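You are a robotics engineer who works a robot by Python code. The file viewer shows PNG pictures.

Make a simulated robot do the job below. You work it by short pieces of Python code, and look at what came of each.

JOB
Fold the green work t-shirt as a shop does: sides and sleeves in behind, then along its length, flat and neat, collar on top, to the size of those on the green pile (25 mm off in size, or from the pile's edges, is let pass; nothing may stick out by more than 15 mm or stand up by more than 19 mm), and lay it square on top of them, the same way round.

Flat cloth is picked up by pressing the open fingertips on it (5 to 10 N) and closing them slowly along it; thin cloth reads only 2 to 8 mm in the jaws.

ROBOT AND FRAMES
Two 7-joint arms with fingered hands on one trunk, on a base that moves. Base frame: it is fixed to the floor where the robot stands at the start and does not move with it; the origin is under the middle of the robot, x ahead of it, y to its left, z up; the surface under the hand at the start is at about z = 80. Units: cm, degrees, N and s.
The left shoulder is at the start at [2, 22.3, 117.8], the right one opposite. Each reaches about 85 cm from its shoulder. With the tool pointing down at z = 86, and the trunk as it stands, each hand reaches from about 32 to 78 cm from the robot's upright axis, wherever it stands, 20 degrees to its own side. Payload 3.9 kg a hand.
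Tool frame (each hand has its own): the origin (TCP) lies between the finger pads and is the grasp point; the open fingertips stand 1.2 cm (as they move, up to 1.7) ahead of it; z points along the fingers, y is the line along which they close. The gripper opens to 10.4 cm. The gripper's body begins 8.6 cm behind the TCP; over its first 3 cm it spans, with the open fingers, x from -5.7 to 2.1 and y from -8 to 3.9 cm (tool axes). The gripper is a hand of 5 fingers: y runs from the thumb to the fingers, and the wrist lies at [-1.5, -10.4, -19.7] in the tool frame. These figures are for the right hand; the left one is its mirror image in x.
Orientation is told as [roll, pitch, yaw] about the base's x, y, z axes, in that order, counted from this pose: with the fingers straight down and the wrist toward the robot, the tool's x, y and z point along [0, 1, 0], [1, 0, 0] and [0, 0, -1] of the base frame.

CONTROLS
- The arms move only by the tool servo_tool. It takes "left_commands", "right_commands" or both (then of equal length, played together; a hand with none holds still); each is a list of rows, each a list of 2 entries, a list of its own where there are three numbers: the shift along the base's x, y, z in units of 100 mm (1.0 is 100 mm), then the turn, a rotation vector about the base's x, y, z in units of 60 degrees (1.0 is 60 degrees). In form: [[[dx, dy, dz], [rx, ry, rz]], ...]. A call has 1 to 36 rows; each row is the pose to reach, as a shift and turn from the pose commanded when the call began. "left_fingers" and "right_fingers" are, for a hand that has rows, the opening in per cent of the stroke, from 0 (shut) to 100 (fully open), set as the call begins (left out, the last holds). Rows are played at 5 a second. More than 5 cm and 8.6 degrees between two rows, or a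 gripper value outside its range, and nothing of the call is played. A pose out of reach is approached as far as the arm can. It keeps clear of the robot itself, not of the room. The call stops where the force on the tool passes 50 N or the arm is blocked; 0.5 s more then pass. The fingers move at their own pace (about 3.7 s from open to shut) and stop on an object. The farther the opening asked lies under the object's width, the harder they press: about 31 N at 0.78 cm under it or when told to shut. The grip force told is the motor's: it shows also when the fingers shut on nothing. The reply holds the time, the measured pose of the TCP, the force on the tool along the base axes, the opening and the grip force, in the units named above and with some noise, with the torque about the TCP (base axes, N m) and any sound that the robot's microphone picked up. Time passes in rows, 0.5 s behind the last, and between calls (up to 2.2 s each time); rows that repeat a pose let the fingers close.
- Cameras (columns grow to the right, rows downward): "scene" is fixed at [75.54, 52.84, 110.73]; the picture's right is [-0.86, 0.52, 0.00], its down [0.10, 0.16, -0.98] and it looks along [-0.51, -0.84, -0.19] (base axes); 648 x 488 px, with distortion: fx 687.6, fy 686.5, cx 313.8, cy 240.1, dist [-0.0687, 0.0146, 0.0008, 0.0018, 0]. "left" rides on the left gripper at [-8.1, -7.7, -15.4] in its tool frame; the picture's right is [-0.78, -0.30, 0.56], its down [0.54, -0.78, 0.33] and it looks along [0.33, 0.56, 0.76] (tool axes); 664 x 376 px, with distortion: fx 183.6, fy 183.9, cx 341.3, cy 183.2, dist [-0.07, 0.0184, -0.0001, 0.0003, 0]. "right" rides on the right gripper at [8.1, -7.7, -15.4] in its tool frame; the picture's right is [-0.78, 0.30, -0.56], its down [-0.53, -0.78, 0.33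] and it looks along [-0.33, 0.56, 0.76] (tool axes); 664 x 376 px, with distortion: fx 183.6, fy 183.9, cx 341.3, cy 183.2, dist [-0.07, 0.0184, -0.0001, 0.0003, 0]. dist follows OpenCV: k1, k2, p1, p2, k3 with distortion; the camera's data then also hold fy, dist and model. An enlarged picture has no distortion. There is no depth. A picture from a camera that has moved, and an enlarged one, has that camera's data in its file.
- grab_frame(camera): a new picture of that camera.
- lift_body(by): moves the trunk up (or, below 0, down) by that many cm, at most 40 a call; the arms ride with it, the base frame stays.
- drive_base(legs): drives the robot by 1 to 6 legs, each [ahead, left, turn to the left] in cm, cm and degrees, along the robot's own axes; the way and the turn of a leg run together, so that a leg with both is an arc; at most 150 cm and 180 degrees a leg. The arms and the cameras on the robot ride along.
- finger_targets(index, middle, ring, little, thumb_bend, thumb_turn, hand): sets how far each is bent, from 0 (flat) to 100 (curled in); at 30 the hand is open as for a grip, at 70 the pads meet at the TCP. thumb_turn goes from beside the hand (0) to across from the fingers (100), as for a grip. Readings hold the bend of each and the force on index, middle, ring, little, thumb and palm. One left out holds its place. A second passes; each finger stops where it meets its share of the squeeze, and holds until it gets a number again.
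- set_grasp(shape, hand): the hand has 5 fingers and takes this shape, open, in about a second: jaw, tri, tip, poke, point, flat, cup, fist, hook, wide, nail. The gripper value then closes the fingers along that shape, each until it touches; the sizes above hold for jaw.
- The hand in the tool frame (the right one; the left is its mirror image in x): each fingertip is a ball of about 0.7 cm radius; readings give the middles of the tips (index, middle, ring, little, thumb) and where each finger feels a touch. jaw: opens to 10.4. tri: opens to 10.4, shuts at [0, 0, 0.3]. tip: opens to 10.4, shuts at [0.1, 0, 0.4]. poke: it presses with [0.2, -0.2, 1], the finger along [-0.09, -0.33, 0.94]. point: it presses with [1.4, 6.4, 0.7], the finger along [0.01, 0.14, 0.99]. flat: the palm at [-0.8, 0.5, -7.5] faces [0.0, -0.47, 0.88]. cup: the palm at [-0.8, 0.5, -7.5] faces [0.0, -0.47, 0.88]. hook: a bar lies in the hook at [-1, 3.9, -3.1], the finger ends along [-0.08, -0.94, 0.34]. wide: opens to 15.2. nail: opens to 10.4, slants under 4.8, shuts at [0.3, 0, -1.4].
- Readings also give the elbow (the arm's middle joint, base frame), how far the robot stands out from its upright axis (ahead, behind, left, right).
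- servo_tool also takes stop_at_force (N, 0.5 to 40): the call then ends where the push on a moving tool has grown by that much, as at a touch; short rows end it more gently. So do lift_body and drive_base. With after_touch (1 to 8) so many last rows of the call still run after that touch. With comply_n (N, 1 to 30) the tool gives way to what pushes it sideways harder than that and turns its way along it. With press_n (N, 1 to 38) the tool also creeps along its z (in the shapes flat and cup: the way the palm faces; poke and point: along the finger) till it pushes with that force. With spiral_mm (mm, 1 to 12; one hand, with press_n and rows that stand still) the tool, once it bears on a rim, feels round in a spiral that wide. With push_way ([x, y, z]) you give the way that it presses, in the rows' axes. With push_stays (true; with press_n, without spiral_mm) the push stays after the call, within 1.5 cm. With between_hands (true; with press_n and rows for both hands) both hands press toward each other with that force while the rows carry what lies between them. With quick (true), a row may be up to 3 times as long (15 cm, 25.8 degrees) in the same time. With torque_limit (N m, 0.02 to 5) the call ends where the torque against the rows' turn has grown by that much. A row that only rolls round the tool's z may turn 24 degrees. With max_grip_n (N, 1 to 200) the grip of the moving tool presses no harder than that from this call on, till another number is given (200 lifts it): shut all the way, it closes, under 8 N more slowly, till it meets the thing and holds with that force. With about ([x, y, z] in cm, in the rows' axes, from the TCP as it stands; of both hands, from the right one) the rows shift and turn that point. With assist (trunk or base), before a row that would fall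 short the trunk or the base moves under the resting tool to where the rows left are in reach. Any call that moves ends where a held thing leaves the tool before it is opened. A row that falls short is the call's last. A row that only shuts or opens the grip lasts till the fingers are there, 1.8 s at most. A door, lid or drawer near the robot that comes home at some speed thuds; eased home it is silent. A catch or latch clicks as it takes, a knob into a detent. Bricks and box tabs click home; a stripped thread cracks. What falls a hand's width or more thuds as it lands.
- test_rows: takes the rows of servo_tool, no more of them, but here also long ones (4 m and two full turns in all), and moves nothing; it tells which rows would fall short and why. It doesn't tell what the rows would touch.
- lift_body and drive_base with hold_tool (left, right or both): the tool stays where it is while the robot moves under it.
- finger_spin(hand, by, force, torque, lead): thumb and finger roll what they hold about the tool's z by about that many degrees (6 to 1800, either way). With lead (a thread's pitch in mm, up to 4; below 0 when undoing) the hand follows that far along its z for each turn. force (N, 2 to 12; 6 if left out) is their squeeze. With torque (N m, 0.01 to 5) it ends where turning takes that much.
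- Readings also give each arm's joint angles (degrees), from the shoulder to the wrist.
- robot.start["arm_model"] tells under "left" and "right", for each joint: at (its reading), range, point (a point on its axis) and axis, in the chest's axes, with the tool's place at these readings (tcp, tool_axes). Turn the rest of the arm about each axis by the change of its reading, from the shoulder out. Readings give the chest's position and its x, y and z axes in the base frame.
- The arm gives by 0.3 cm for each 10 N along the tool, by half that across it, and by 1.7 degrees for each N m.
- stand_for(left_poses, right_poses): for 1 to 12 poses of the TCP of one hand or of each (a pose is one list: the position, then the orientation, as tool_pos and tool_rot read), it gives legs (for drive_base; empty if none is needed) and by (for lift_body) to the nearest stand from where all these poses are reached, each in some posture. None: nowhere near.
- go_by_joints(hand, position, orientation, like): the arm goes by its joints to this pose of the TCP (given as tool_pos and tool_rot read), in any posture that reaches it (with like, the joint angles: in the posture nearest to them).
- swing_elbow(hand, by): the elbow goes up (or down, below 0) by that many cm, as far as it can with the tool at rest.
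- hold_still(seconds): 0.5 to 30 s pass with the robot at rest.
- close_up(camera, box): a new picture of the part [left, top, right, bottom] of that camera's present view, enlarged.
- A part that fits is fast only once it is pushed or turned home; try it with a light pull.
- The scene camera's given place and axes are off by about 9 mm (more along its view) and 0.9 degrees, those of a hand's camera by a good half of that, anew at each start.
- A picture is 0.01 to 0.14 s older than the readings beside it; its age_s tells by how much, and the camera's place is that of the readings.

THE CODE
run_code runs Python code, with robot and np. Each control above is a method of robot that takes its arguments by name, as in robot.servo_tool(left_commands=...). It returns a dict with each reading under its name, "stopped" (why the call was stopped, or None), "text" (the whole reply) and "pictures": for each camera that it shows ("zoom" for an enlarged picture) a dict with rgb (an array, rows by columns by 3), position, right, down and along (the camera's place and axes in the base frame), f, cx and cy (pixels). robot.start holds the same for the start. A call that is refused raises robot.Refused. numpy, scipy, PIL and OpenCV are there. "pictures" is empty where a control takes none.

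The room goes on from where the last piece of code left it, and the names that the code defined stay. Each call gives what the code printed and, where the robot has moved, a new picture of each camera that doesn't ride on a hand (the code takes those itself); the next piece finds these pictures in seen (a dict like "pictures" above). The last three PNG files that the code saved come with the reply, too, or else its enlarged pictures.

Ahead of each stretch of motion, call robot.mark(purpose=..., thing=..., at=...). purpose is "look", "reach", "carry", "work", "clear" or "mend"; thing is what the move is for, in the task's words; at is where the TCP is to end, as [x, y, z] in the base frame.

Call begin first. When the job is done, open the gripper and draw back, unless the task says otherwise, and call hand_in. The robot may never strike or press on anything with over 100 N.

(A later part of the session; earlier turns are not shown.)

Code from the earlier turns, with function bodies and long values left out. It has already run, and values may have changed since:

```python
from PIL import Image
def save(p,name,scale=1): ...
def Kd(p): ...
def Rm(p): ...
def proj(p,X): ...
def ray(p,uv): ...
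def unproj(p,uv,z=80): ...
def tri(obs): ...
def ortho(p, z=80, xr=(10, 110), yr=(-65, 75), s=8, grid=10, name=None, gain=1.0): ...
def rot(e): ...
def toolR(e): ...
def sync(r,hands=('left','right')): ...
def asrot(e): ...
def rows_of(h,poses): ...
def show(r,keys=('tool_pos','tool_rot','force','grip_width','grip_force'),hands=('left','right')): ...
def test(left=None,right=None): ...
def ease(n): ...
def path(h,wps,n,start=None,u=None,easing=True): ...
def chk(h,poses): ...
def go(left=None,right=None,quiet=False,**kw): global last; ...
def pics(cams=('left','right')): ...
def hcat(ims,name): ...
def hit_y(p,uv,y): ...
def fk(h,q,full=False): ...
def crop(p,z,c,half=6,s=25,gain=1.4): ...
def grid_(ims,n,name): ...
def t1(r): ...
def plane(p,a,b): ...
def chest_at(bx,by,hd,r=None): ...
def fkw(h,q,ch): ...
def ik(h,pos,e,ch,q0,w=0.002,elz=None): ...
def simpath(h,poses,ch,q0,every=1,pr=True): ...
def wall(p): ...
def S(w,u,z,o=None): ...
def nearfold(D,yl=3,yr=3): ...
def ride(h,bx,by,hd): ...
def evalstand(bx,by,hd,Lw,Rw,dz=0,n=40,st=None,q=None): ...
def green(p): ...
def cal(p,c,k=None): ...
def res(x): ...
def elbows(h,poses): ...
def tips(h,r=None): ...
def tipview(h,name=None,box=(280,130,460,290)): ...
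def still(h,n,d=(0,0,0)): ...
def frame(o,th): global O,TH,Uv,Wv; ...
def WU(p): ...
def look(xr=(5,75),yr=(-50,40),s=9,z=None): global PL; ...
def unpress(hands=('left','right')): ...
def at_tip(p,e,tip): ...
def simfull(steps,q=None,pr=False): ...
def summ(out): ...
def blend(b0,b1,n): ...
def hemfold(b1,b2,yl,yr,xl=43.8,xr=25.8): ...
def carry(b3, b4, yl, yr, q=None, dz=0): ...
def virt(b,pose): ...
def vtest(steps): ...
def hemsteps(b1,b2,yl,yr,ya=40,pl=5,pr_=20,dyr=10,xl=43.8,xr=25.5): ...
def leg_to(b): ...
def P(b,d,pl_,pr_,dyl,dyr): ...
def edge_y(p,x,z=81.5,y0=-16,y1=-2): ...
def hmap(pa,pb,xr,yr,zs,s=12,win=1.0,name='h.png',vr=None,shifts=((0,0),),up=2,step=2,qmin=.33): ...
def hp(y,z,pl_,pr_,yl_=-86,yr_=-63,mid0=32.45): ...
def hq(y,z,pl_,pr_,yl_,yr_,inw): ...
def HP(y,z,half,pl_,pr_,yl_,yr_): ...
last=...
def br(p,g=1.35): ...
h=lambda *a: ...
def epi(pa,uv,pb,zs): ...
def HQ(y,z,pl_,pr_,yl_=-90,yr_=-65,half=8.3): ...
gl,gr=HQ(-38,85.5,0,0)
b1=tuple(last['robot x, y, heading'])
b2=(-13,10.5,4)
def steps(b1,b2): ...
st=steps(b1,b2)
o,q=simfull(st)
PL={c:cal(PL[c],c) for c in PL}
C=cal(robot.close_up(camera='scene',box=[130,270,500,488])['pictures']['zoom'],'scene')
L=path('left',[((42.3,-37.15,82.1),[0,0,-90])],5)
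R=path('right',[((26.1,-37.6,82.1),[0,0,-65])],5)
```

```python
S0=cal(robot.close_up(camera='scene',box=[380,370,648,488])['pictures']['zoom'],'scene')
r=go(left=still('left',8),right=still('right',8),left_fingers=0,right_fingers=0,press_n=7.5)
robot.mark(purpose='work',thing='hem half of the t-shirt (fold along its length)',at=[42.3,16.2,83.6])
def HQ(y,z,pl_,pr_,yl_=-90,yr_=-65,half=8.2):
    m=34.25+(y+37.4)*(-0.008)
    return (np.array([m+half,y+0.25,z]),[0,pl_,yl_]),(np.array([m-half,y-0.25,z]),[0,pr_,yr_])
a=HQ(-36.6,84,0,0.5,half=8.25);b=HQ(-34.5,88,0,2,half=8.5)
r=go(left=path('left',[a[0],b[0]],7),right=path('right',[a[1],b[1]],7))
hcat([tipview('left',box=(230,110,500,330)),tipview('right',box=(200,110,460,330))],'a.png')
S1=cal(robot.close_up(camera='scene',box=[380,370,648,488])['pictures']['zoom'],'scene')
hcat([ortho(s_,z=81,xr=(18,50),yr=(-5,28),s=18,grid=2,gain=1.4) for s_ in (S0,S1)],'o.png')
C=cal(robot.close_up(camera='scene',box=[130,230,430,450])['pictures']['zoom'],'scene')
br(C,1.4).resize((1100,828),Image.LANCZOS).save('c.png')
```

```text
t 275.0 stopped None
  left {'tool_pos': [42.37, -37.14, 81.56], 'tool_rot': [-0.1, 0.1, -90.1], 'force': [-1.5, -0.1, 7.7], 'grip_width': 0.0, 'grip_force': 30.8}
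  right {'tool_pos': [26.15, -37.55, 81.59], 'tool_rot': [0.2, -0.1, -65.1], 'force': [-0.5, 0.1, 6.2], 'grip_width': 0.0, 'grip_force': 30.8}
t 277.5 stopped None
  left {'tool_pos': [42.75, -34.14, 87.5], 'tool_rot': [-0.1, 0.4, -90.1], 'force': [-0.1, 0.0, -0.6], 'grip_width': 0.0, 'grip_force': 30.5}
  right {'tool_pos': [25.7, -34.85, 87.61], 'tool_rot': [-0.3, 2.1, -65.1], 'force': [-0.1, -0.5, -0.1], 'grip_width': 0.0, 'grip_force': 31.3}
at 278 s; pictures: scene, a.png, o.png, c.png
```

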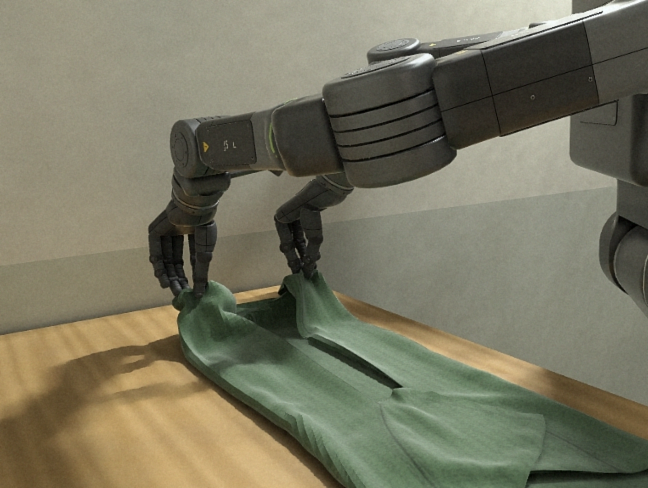

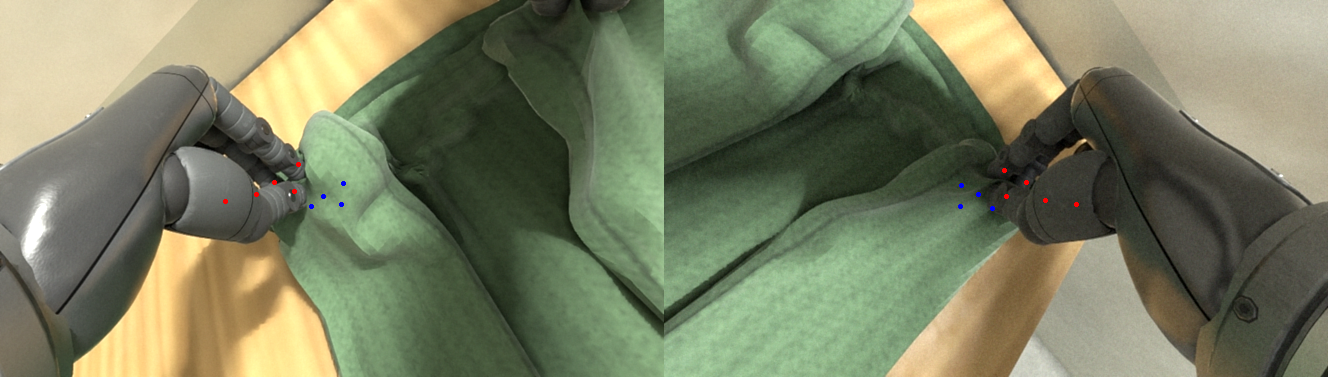

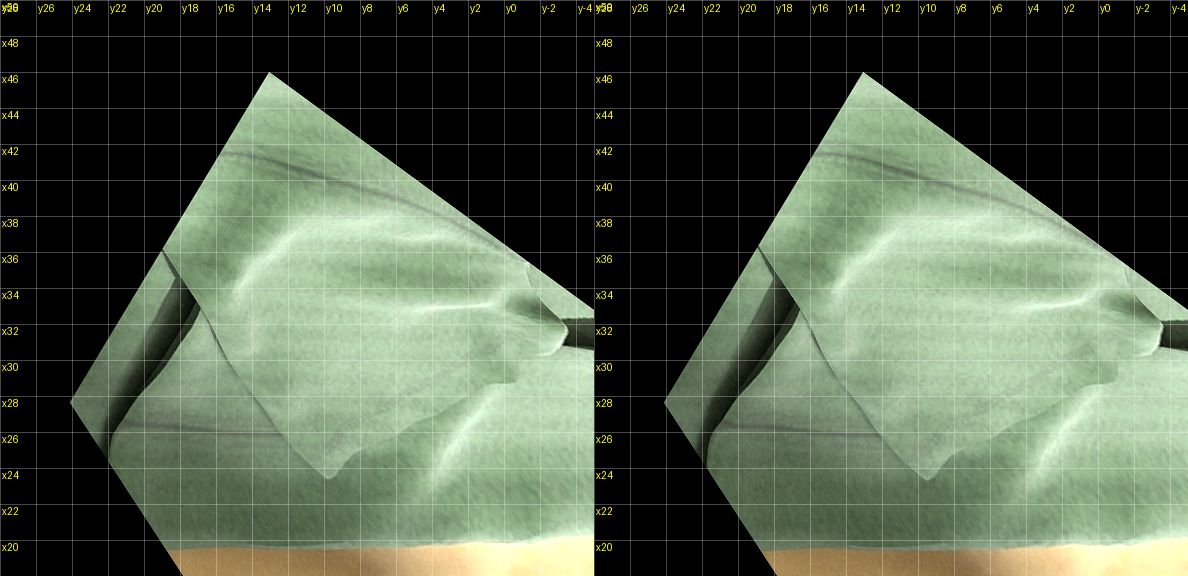

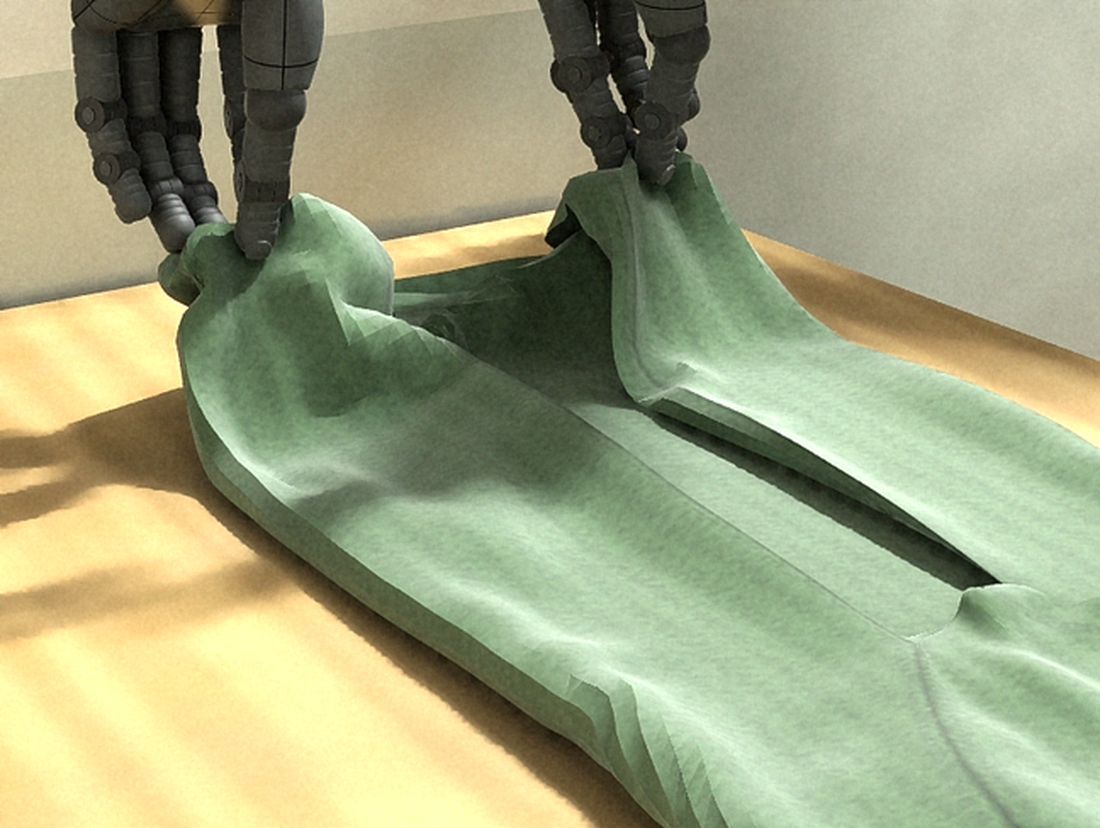

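```python
A=cal(robot.close_up(camera='left',box=[290,90,470,230])['pictures']['zoom'],'left')
B=cal(robot.close_up(camera='right',box=[230,80,400,240])['pictures']['zoom'],'right')
C=cal(robot.close_up(camera='scene',box=[160,250,340,360])['pictures']['zoom'],'scene')
br(A,1.6).resize((1328,754),Image.LANCZOS).save('a.png');br(B,1.9).resize((1328,754),Image.LANCZOS).save('b.png');br(C,1.8).resize((1296,976),Image.LANCZOS).save('c.png')
print(last['left_finger forces'],last['right_finger forces'],last['left_fingertips'],last['right_fingertips'])
```

```text
[0.0, 0.1, 0.0, 0.0, 0.1, 0.0] [0.0, 0.0, 0.0, 0.1, 0.0, 0.1] [[-0.73, 0.38, 0.42], [1.28, 0.2, 0.33], [2.7, -0.05, -0.01], [4.31, 0.07, -1.19], [0.13, -1.07, 0.41]] [[0.63, 0.5, 0.51], [-1.09, 0.5, 0.3], [-2.79, -0.04, 0.09], [-4.27, 0.21, -1.22], [-0.03, -1.07, 0.28]]
at 278 s; pictures: a.png, b.png, c.png
```

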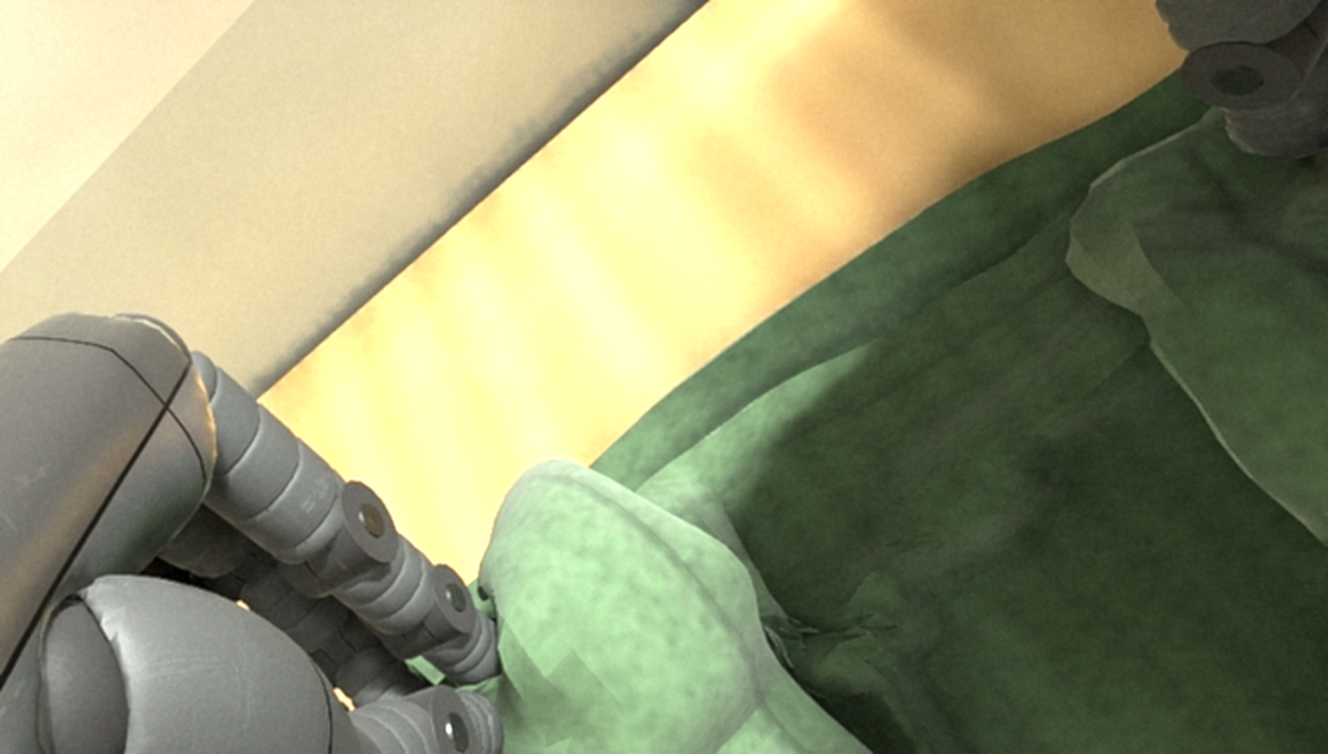

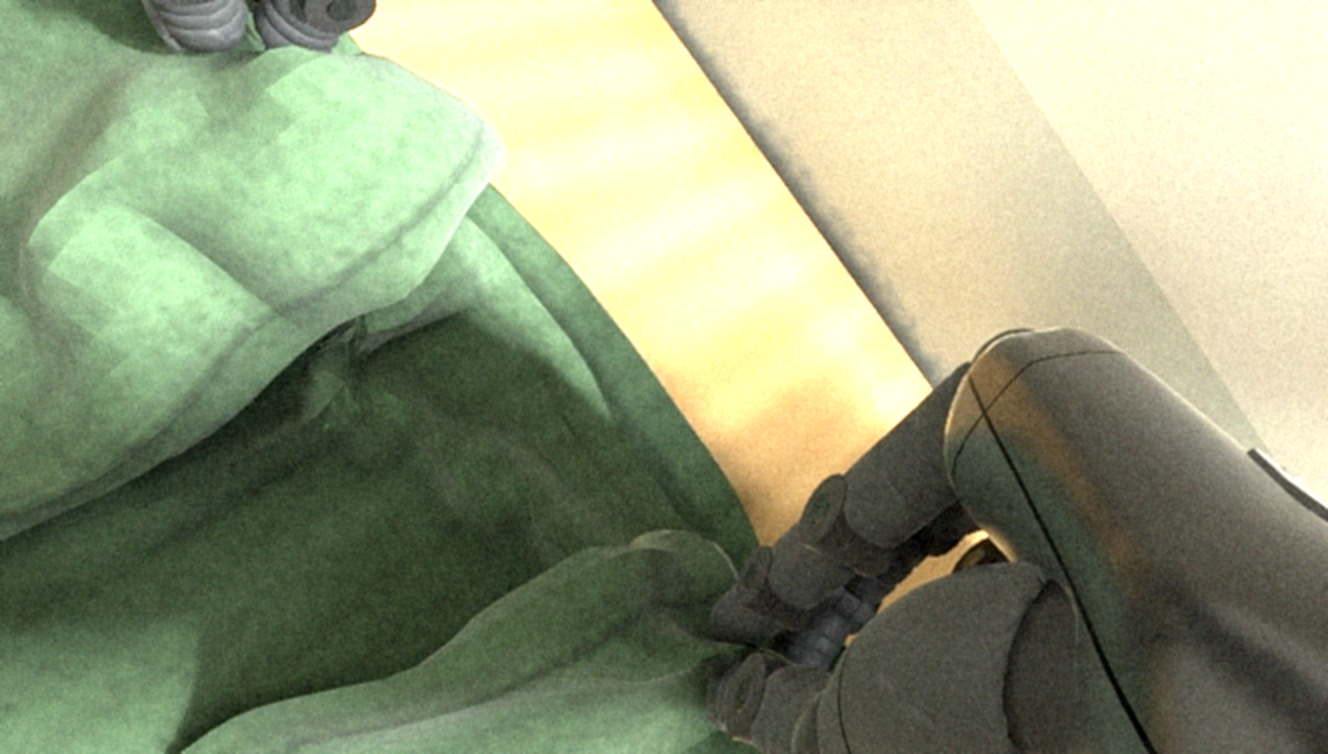

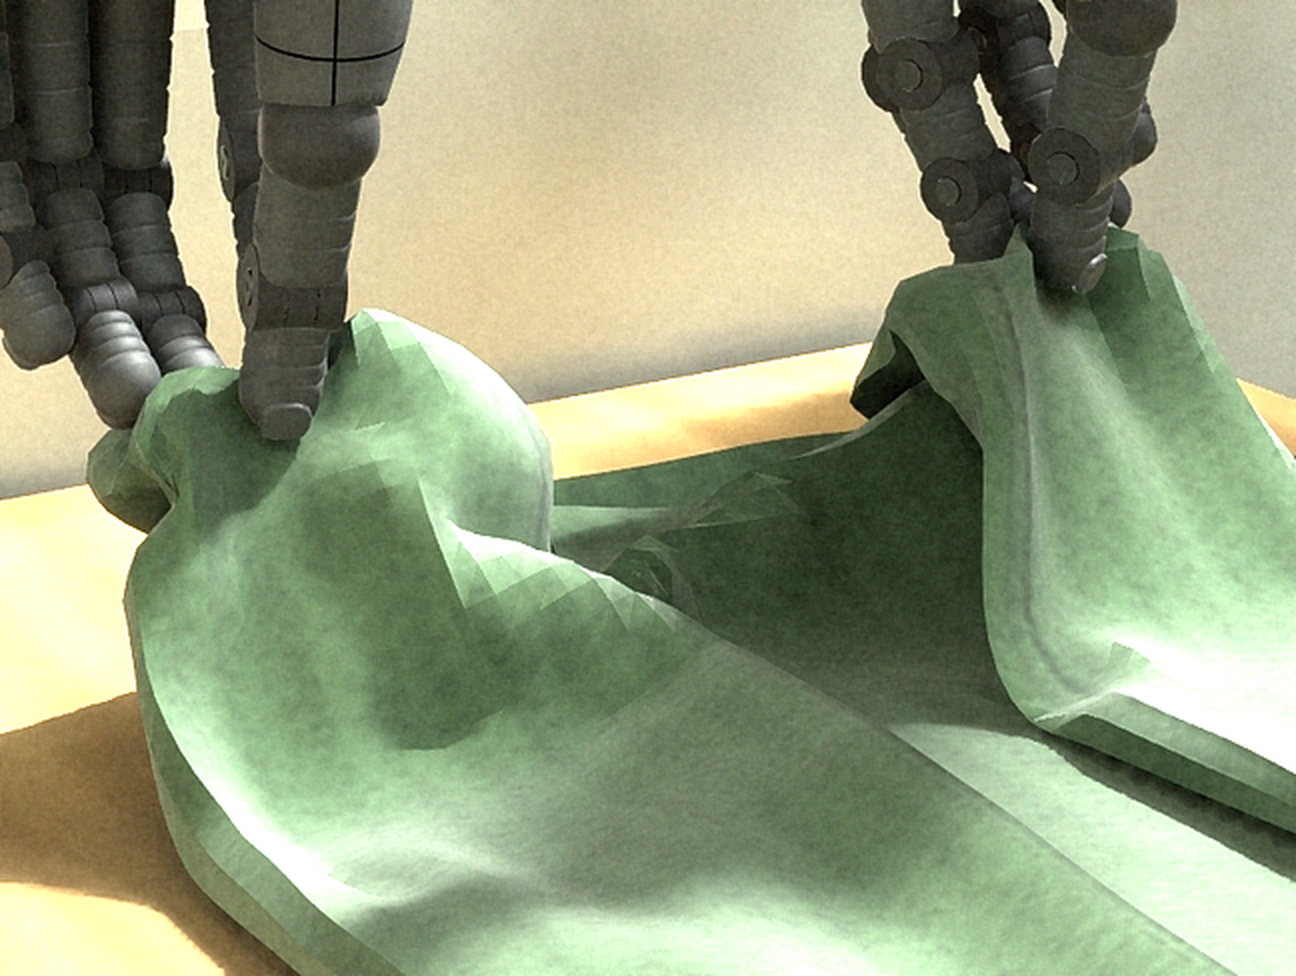

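```python
def curve_tri(pa,ua,pb,ub,zs=np.arange(80,89,.05)):
    ub=np.array(ub,float)/2;t=np.linspace(0,len(ub)-1,200);cb=np.c_[np.interp(t,range(len(ub)),ub[:,0]),np.interp(t,range(len(ub)),ub[:,1])]
    for u in ua:
        X=np.array([unproj(pa,[np.array(u)/2],z)[0] for z in zs]);q=proj(pb,X);d=np.linalg.norm(q[:,None]-cb[None],axis=2).min(1);i=np.nanargmin(d);print(u,X[i].round(1),round(d[i],1))
print('front ply');curve_tri(A,[(600,460),(660,400),(780,308),(900,225),(1000,165),(1100,120)],C,[(400,505),(555,480),(700,452),(835,435),(950,425)])
print('back ply');curve_tri(A,[(650,480),(750,405),(860,350),(960,285),(1060,215)],C,[(500,505),(555,505),(690,505),(760,470),(830,445),(930,385)])
print('far flap corner',tri([(A,h(555,460)),(B,h(500,165))]))
```

```text
front ply
(600, 460) [ 39.1 -38.9  83. ] 28.5
(660, 400) [ 37.3 -40.1  81.9] 0.4
(780, 308) [ 33.6 -40.4  81.8] 0.3
(900, 225) [ 30.5 -40.4  81.9] 0.4
(1000, 165) [ 28.2 -40.2  81.9] 0.4
(1100, 120) [ 26.3 -39.6  82. ] 0.5
back ply
(650, 480) [ 38.2 -37.4  83.4] 44.0
(750, 405) [ 35.5 -38.4  82. ] 0.5
(860, 350) [ 32.8 -38.3  81.6] 0.4
(960, 285) [ 30.4 -38.1  81.9] 0.4
(1060, 215) [ 28.3 -37.9  82.5] 0.7
far flap corner (array([ 39.76458396, -38.61161826,  84.33970746]), [0.13, 0.13])
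at 278 s; pictures: none, as the robot has not moved
```

```python
robot.mark(purpose='mend',thing='hem of the t-shirt',at=[42.3,-36.3,84.5])
a=HQ(-36.8,85,0,0.5,half=8.3);b=HQ(-38.0,82.0,0,0,half=8.1)
r=go(left=path('left',[a[0],b[0]],7),right=path('right',[a[1],b[1]],7),quiet=True)
a=HQ(-38.8,82.4,0,0,half=8.1);b=HQ(-38.2,84.4,0,0,half=8.1);c=HQ(-36.6,85,0,0,half=8.1)
r=go(left=path('left',[a[0],b[0],c[0]],10,u=[0,.4,.75,1]),right=path('right',[a[1],b[1],c[1]],10,u=[0,.4,.75,1]),left_fingers=50,right_fingers=50)
hcat([tipview('left',box=(230,110,500,330)),tipview('right',box=(200,110,460,330))],'a.png')
PL=pics();PL={c:cal(PL[c],c) for c in PL}
hcat([ortho(PL[c],z=81,xr=(17,51),yr=(-47,-25),s=22,grid=2,gain=1.7) for c in PL],'o.png')
C=cal(robot.close_up(camera='scene',box=[130,250,400,420])['pictures']['zoom'],'scene')
br(C,1.4).resize((1100,828),Image.LANCZOS).save('c.png')
print(tips('left').round(1),tips('right').round(1))
```

```text
t 282.2 stopped None
  left {'tool_pos': [42.3, -36.26, 84.48], 'tool_rot': [-0.1, 0.4, -90.1], 'force': [-0.2, -0.1, -0.4], 'grip_width': 5.07, 'grip_force': 0.0}
  right {'tool_pos': [26.14, -36.95, 84.66], 'tool_rot': [0.0, 0.1, -65.1], 'force': [-0.3, -0.4, -0.2], 'grip_width': 5.16, 'grip_force': 0.1}
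[[ 41.7 -39.5  84. ]
 [ 43.4 -39.6  84.1]
 [ 45.1 -39.6  84.4]
 [ 46.6 -39.8  85.6]
 [ 42.3 -32.9  84.2]] [[ 28.  -39.7  84.2]
 [ 26.6 -40.4  84.3]
 [ 25.1 -41.2  84.6]
 [ 23.8 -42.1  85.9]
 [ 24.7 -33.8  84.4]]
at 282 s; pictures: scene, a.png, o.png, c.png
```

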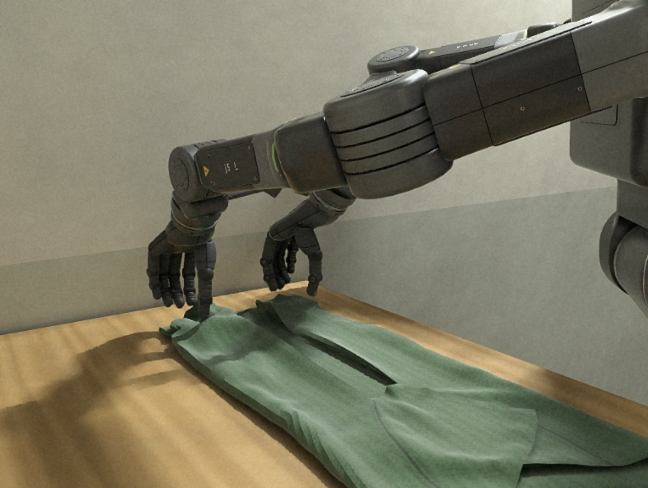

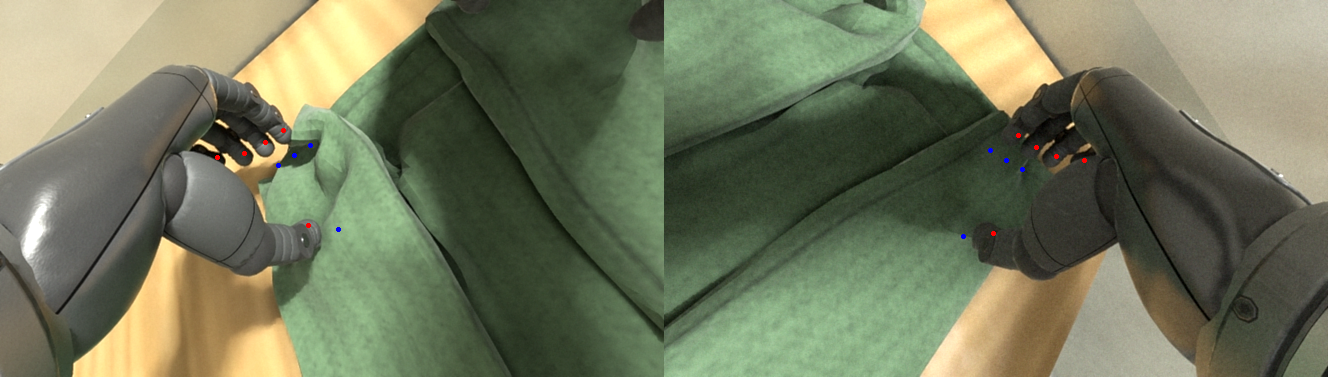

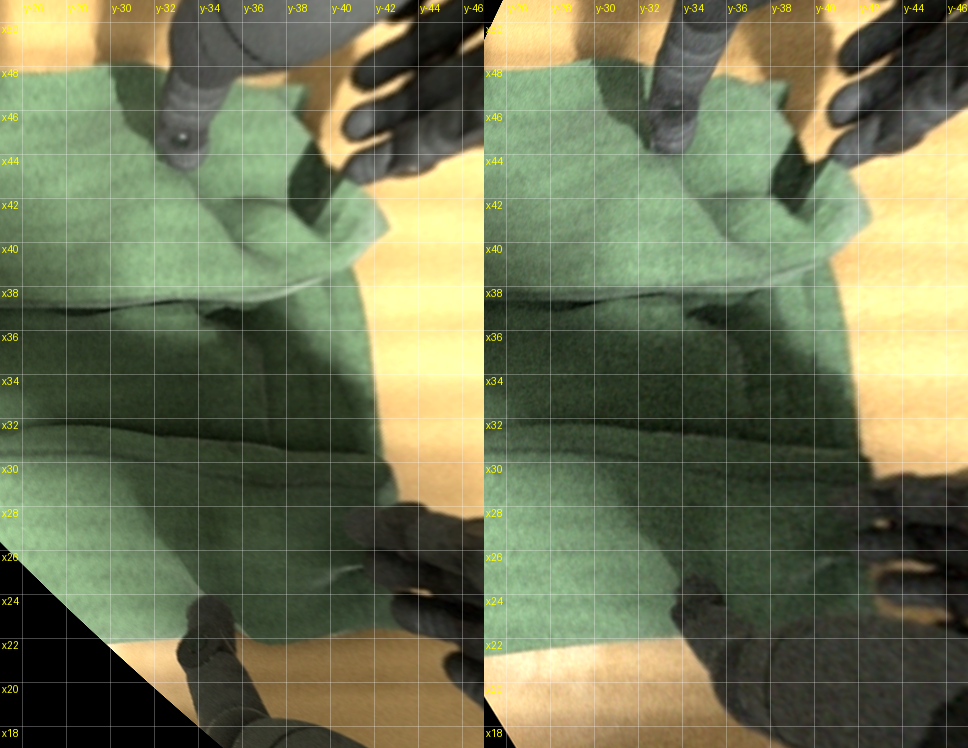

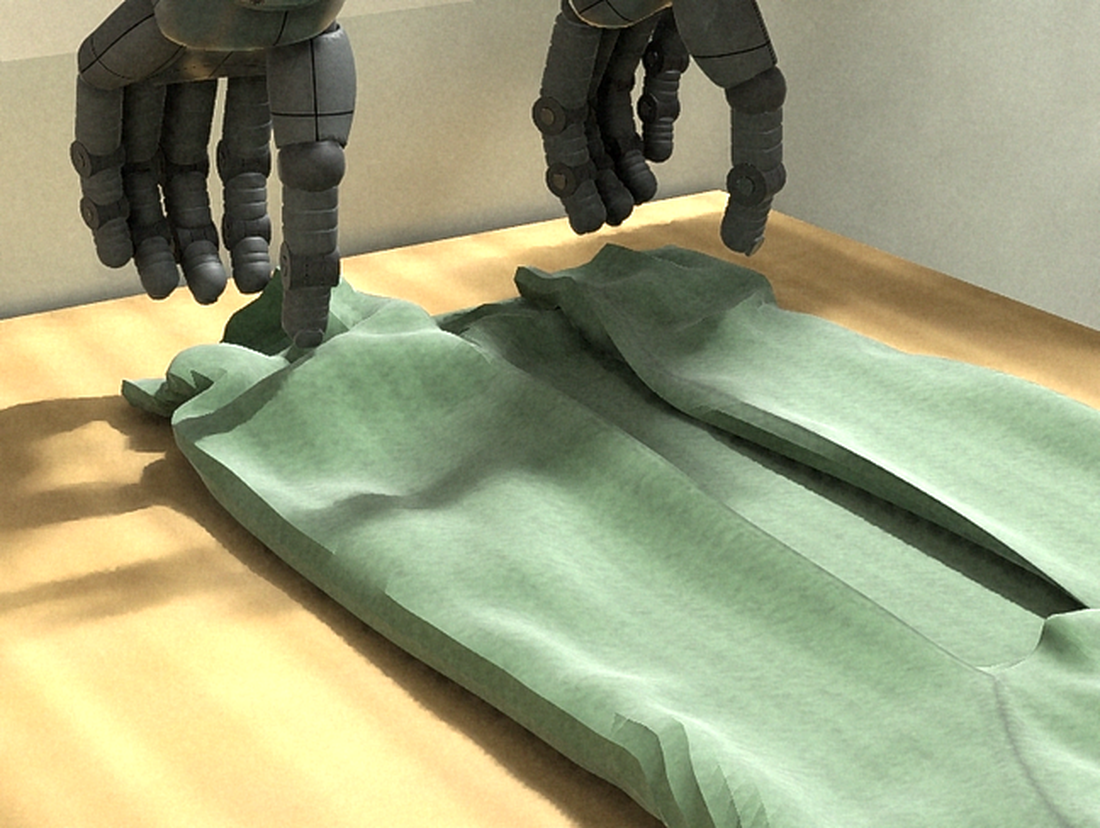

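```python
A=cal(robot.close_up(camera='left',box=[310,130,450,270])['pictures']['zoom'],'left')
B=cal(robot.close_up(camera='right',box=[230,40,400,200])['pictures']['zoom'],'right')
C=cal(robot.close_up(camera='scene',box=[150,280,280,370])['pictures']['zoom'],'scene')
br(A,1.6).resize((1328,754),Image.LANCZOS).save('a.png');br(B,1.7).resize((1328,754),Image.LANCZOS).save('b.png');br(C,1.8).resize((1296,976),Image.LANCZOS).save('c.png')
```

```text
at 282 s; pictures: a.png, b.png, c.png
```

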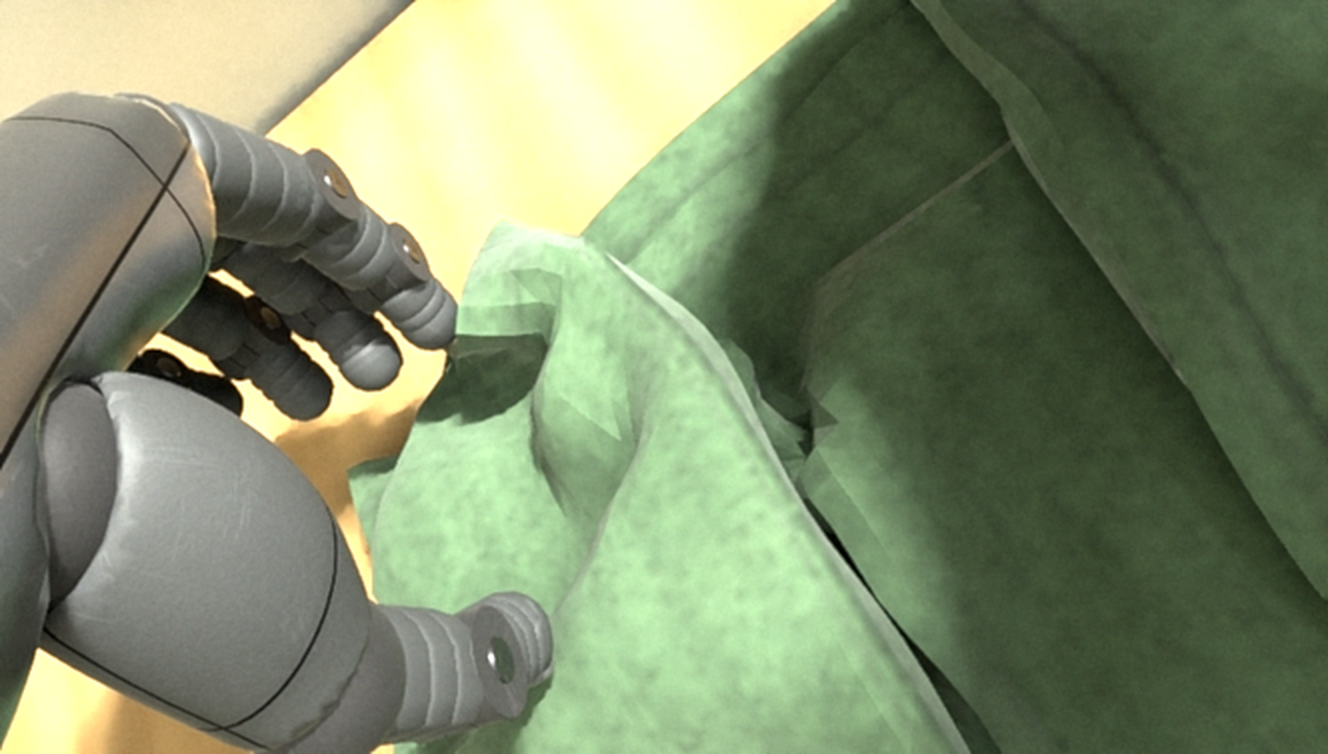

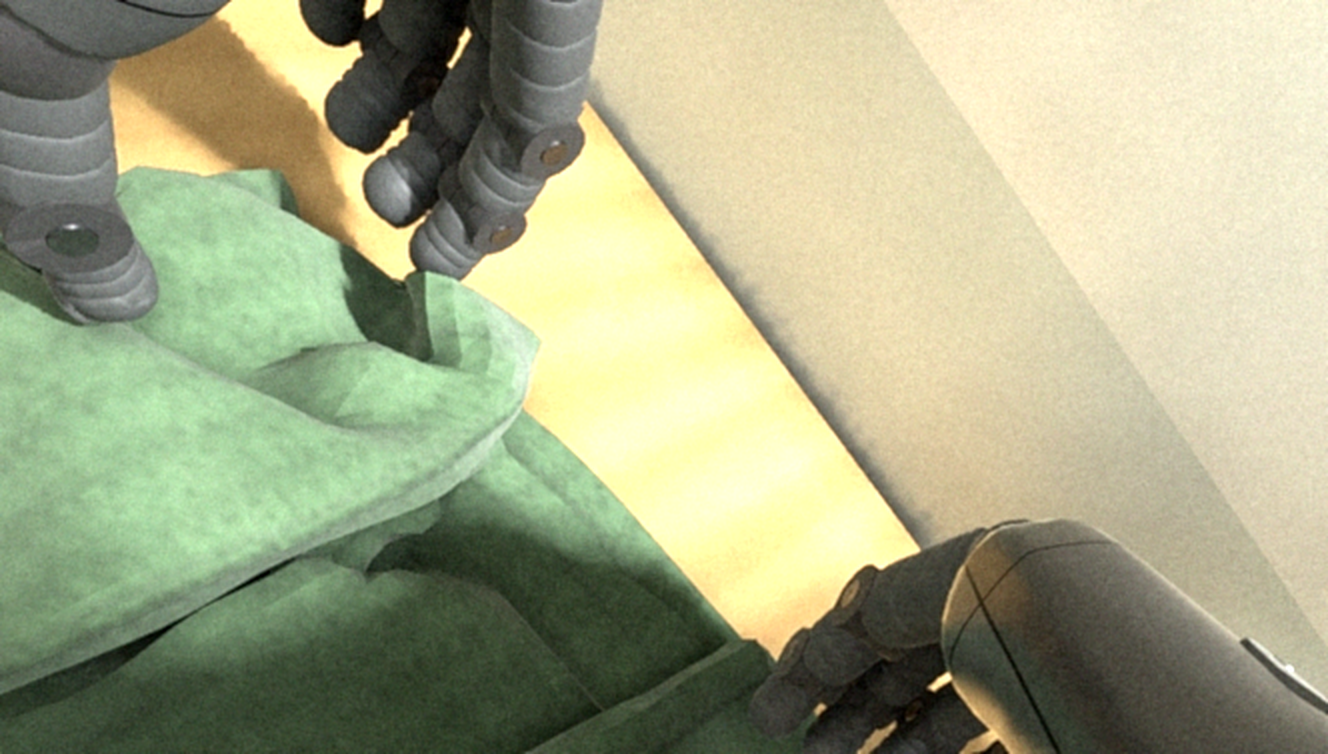

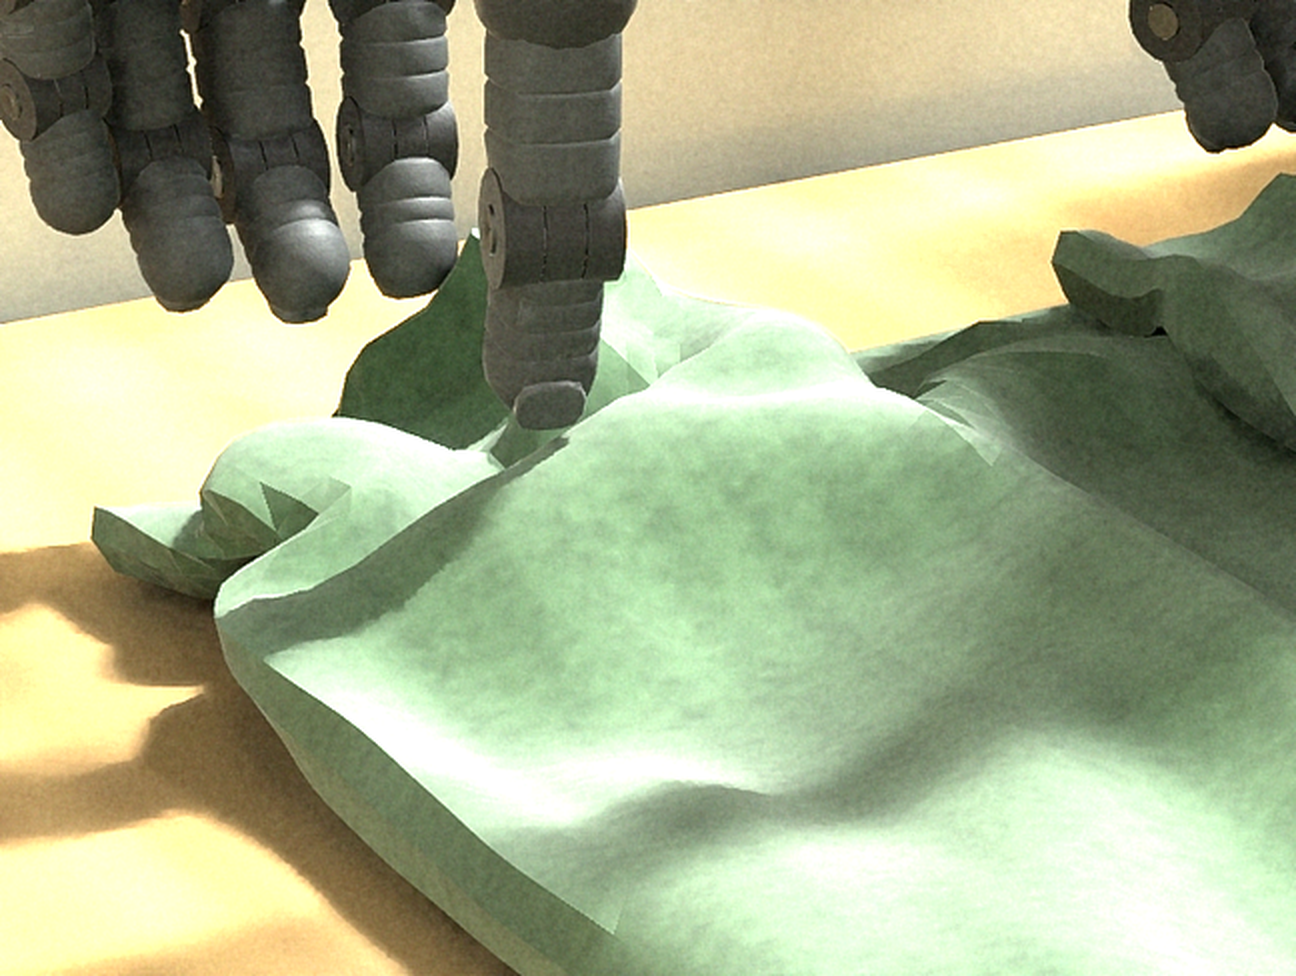

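```python
robot.mark(purpose='mend',thing='far hem corner of the t-shirt',at=[42.4,-35.1,81.6])
L=path('left',[((42.4,-34.2,85.2),[0,0,-90]),((42.4,-33.4,82.1),[0,0,-90])],7)
R=path('right',[((26.1,-37.5,82.1),[0,0,-65])],7)
r=go(left=L,right=R,left_fingers=65,quiet=True)
r=go(left=still('left',5),right=still('right',5),press_n=5)
unpress()
r=go(left=still('left',7,(0,-1.9,0)),left_fingers=98)
print(tips('left').round(1),tips('right').round(1))
PL=pics();PL={c:cal(PL[c],c) for c in PL}
hcat([ortho(PL[c],z=81,xr=(17,51),yr=(-47,-25),s=22,grid=2,gain=1.7) for c in PL],'o.png')
C=cal(robot.close_up(camera='scene',box=[130,250,400,420])['pictures']['zoom'],'scene')
br(C,1.4).resize((1100,828),Image.LANCZOS).save('c.png')
```

```text
t 285.6 stopped None
  left {'tool_pos': [42.38, -33.3, 81.55], 'tool_rot': [0.0, 0.0, -90.1], 'force': [-0.3, 1.6, 5.1], 'grip_width': 6.69, 'grip_force': 0.1}
  right {'tool_pos': [26.1, -37.55, 81.6], 'tool_rot': [0.0, -0.1, -65.1], 'force': [-0.5, -0.3, 5.6], 'grip_width': 5.22, 'grip_force': 0.1}
t 287.5 stopped None
  left {'tool_pos': [42.34, -35.23, 81.42], 'tool_rot': [0.0, 0.2, -90.1], 'force': [0.3, 0.9, 2.2], 'grip_width': 9.51, 'grip_force': 0.1}
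  right {'tool_pos': [26.09, -37.54, 81.58], 'tool_rot': [0.0, 0.0, -65.1], 'force': [-1.1, 0.1, 5.6], 'grip_width': 5.19, 'grip_force': 0.1}
[[ 41.7 -41.   81.1]
 [ 43.4 -40.8  81.1]
 [ 45.1 -41.1  81.5]
 [ 46.5 -40.5  83.1]
 [ 42.4 -29.4  81.2]] [[ 28.  -40.3  81.2]
 [ 26.5 -41.   81.2]
 [ 25.1 -41.7  81.6]
 [ 23.7 -42.6  82.8]
 [ 24.7 -34.4  81.3]]
at 290 s; pictures: scene, o.png, c.png
```

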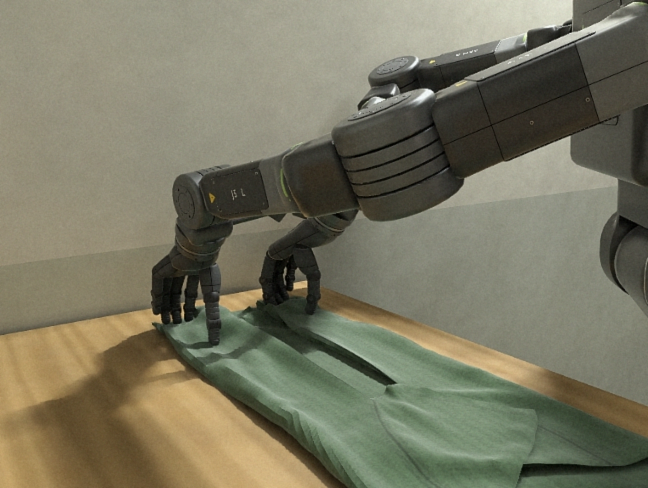

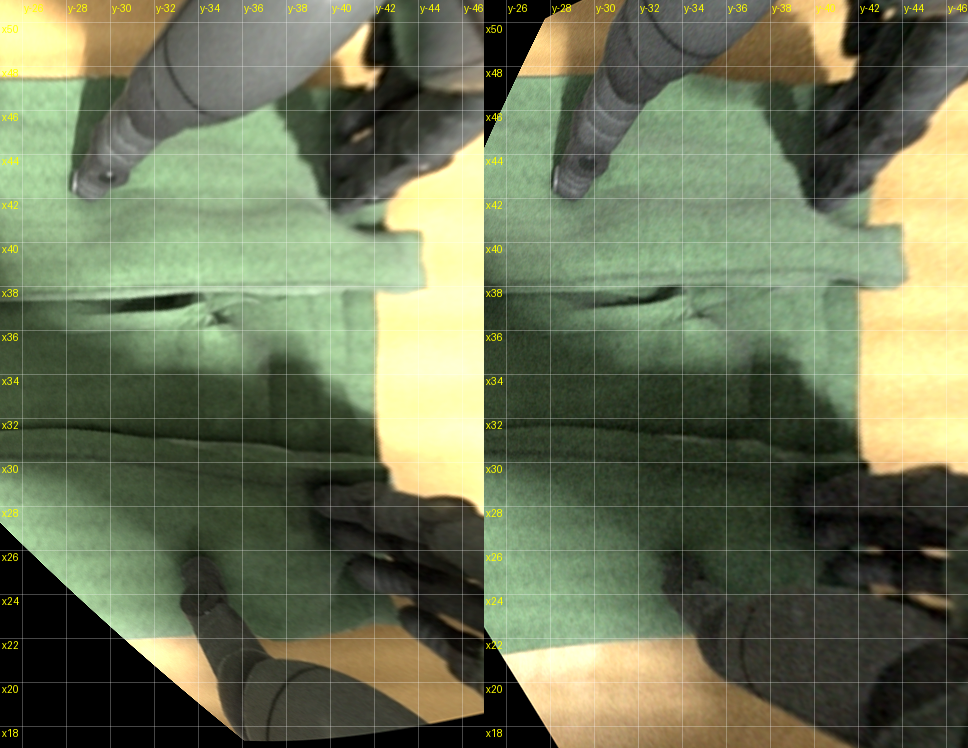

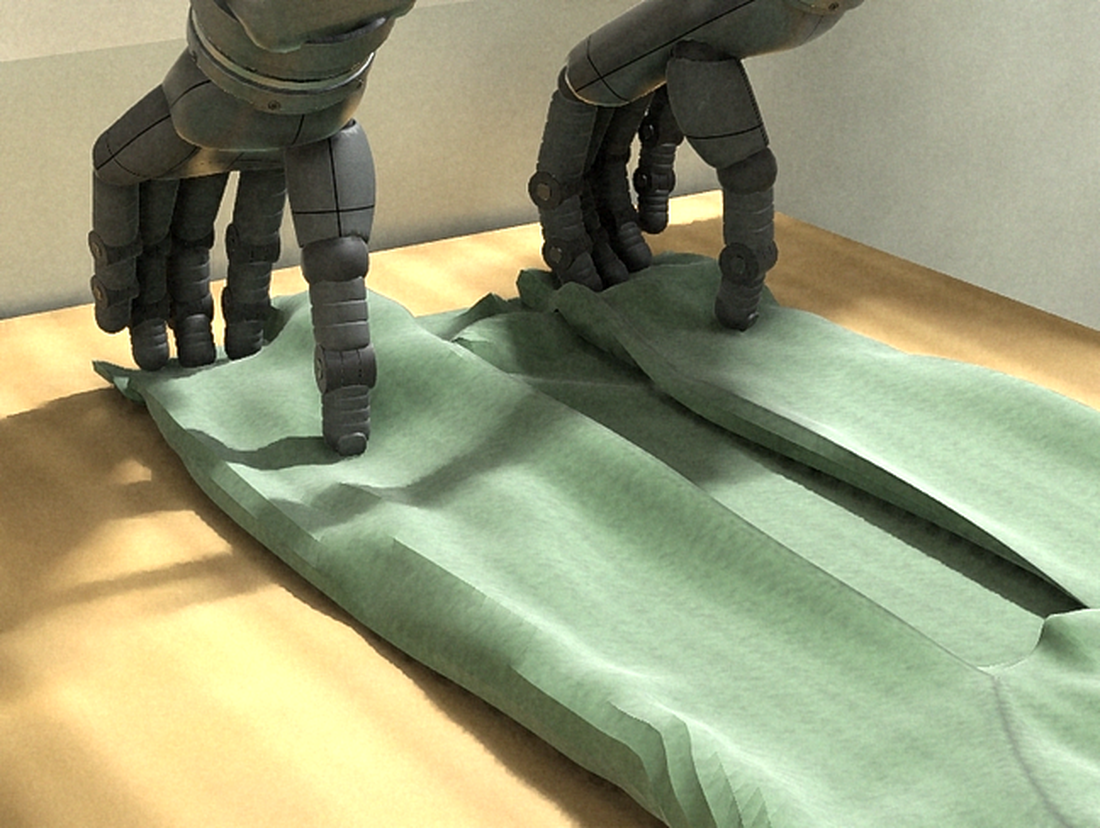

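```python
robot.mark(purpose='reach',thing='hem of the t-shirt',at=[42.3,-37.0,81.6])
r=go(left=path('left',[((42.35,-35.3,83.6),[0,0,-90])],3),quiet=True)
L=path('left',[((42.3,-36.4,84.2),[0,0,-90]),((42.3,-37.0,83.6),[0,0,-90]),((42.3,-37.05,82.1),[0,0,-90])],9,u=[0,.4,.7,1])
r=go(left=L,left_fingers=52,quiet=True)
r=go(left=still('left',6),right=still('right',6),press_n=8.5)
print(tips('left').round(1),tips('right').round(1))
S0=cal(robot.close_up(camera='scene',box=[380,370,648,488])['pictures']['zoom'],'scene')
r=go(left=still('left',11),right=still('right',11),left_fingers=0,right_fingers=0,press_n=8.5)
robot.mark(purpose='work',thing='hem half of the t-shirt (fold along its length)',at=[42.3,15,83.6])
a=HQ(-36.6,84,0,0.5,half=8.2);b=HQ(-34.5,88,0,2,half=8.4)
r=go(left=path('left',[a[0],b[0]],7),right=path('right',[a[1],b[1]],7))
hcat([tipview('left',box=(230,90,500,310)),tipview('right',box=(200,90,460,310))],'a.png')
S1=cal(robot.close_up(camera='scene',box=[380,370,648,488])['pictures']['zoom'],'scene')
hcat([ortho(s_,z=81,xr=(18,50),yr=(-5,28),s=18,grid=2,gain=1.4) for s_ in (S0,S1)],'o.png')
C=cal(robot.close_up(camera='scene',box=[130,230,430,450])['pictures']['zoom'],'scene')
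br(C,1.4).resize((1100,828),Image.LANCZOS).save('c.png')
```

```text
t 295.5 stopped None
  left {'tool_pos': [42.25, -37.09, 81.52], 'tool_rot': [0.0, 0.5, -89.6], 'force': [-0.4, 0.5, 8.1], 'grip_width': 5.43, 'grip_force': 0.1}
  right {'tool_pos': [26.12, -37.56, 81.54], 'tool_rot': [0.0, -0.2, -65.1], 'force': [-1.0, -0.4, 8.9], 'grip_width': 5.22, 'grip_force': 0.1}
[[ 41.7 -40.5  81.1]
 [ 43.4 -40.5  81. ]
 [ 45.1 -40.6  81.6]
 [ 46.5 -40.7  82.7]
 [ 42.2 -33.5  81.2]] [[ 28.  -40.3  81.1]
 [ 26.5 -41.   81.2]
 [ 25.1 -41.8  81.5]
 [ 23.7 -42.7  82.8]
 [ 24.7 -34.4  81.2]]
t 300.5 stopped None
  left {'tool_pos': [42.27, -37.1, 81.55], 'tool_rot': [0.0, 0.3, -89.7], 'force': [-0.8, 2.0, 8.5], 'grip_width': 0.0, 'grip_force': 30.6}
  right {'tool_pos': [26.15, -37.58, 81.57], 'tool_rot': [0.1, -0.1, -65.1], 'force': [0.6, -1.4, 8.4], 'grip_width': 0.0, 'grip_force': 31.2}
t 302.4 stopped None
  left {'tool_pos': [42.64, -34.17, 87.54], 'tool_rot': [0.0, 0.0, -90.0], 'force': [-0.5, 0.1, -0.3], 'grip_width': 0.0, 'grip_force': 31.2}
  right {'tool_pos': [25.81, -34.72, 87.56], 'tool_rot': [-0.4, 2.0, -65.0], 'force': [0.2, -0.3, 0.1], 'grip_width': 0.0, 'grip_force': 31.0}
at 303 s; pictures: scene, a.png, o.png, c.png
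```

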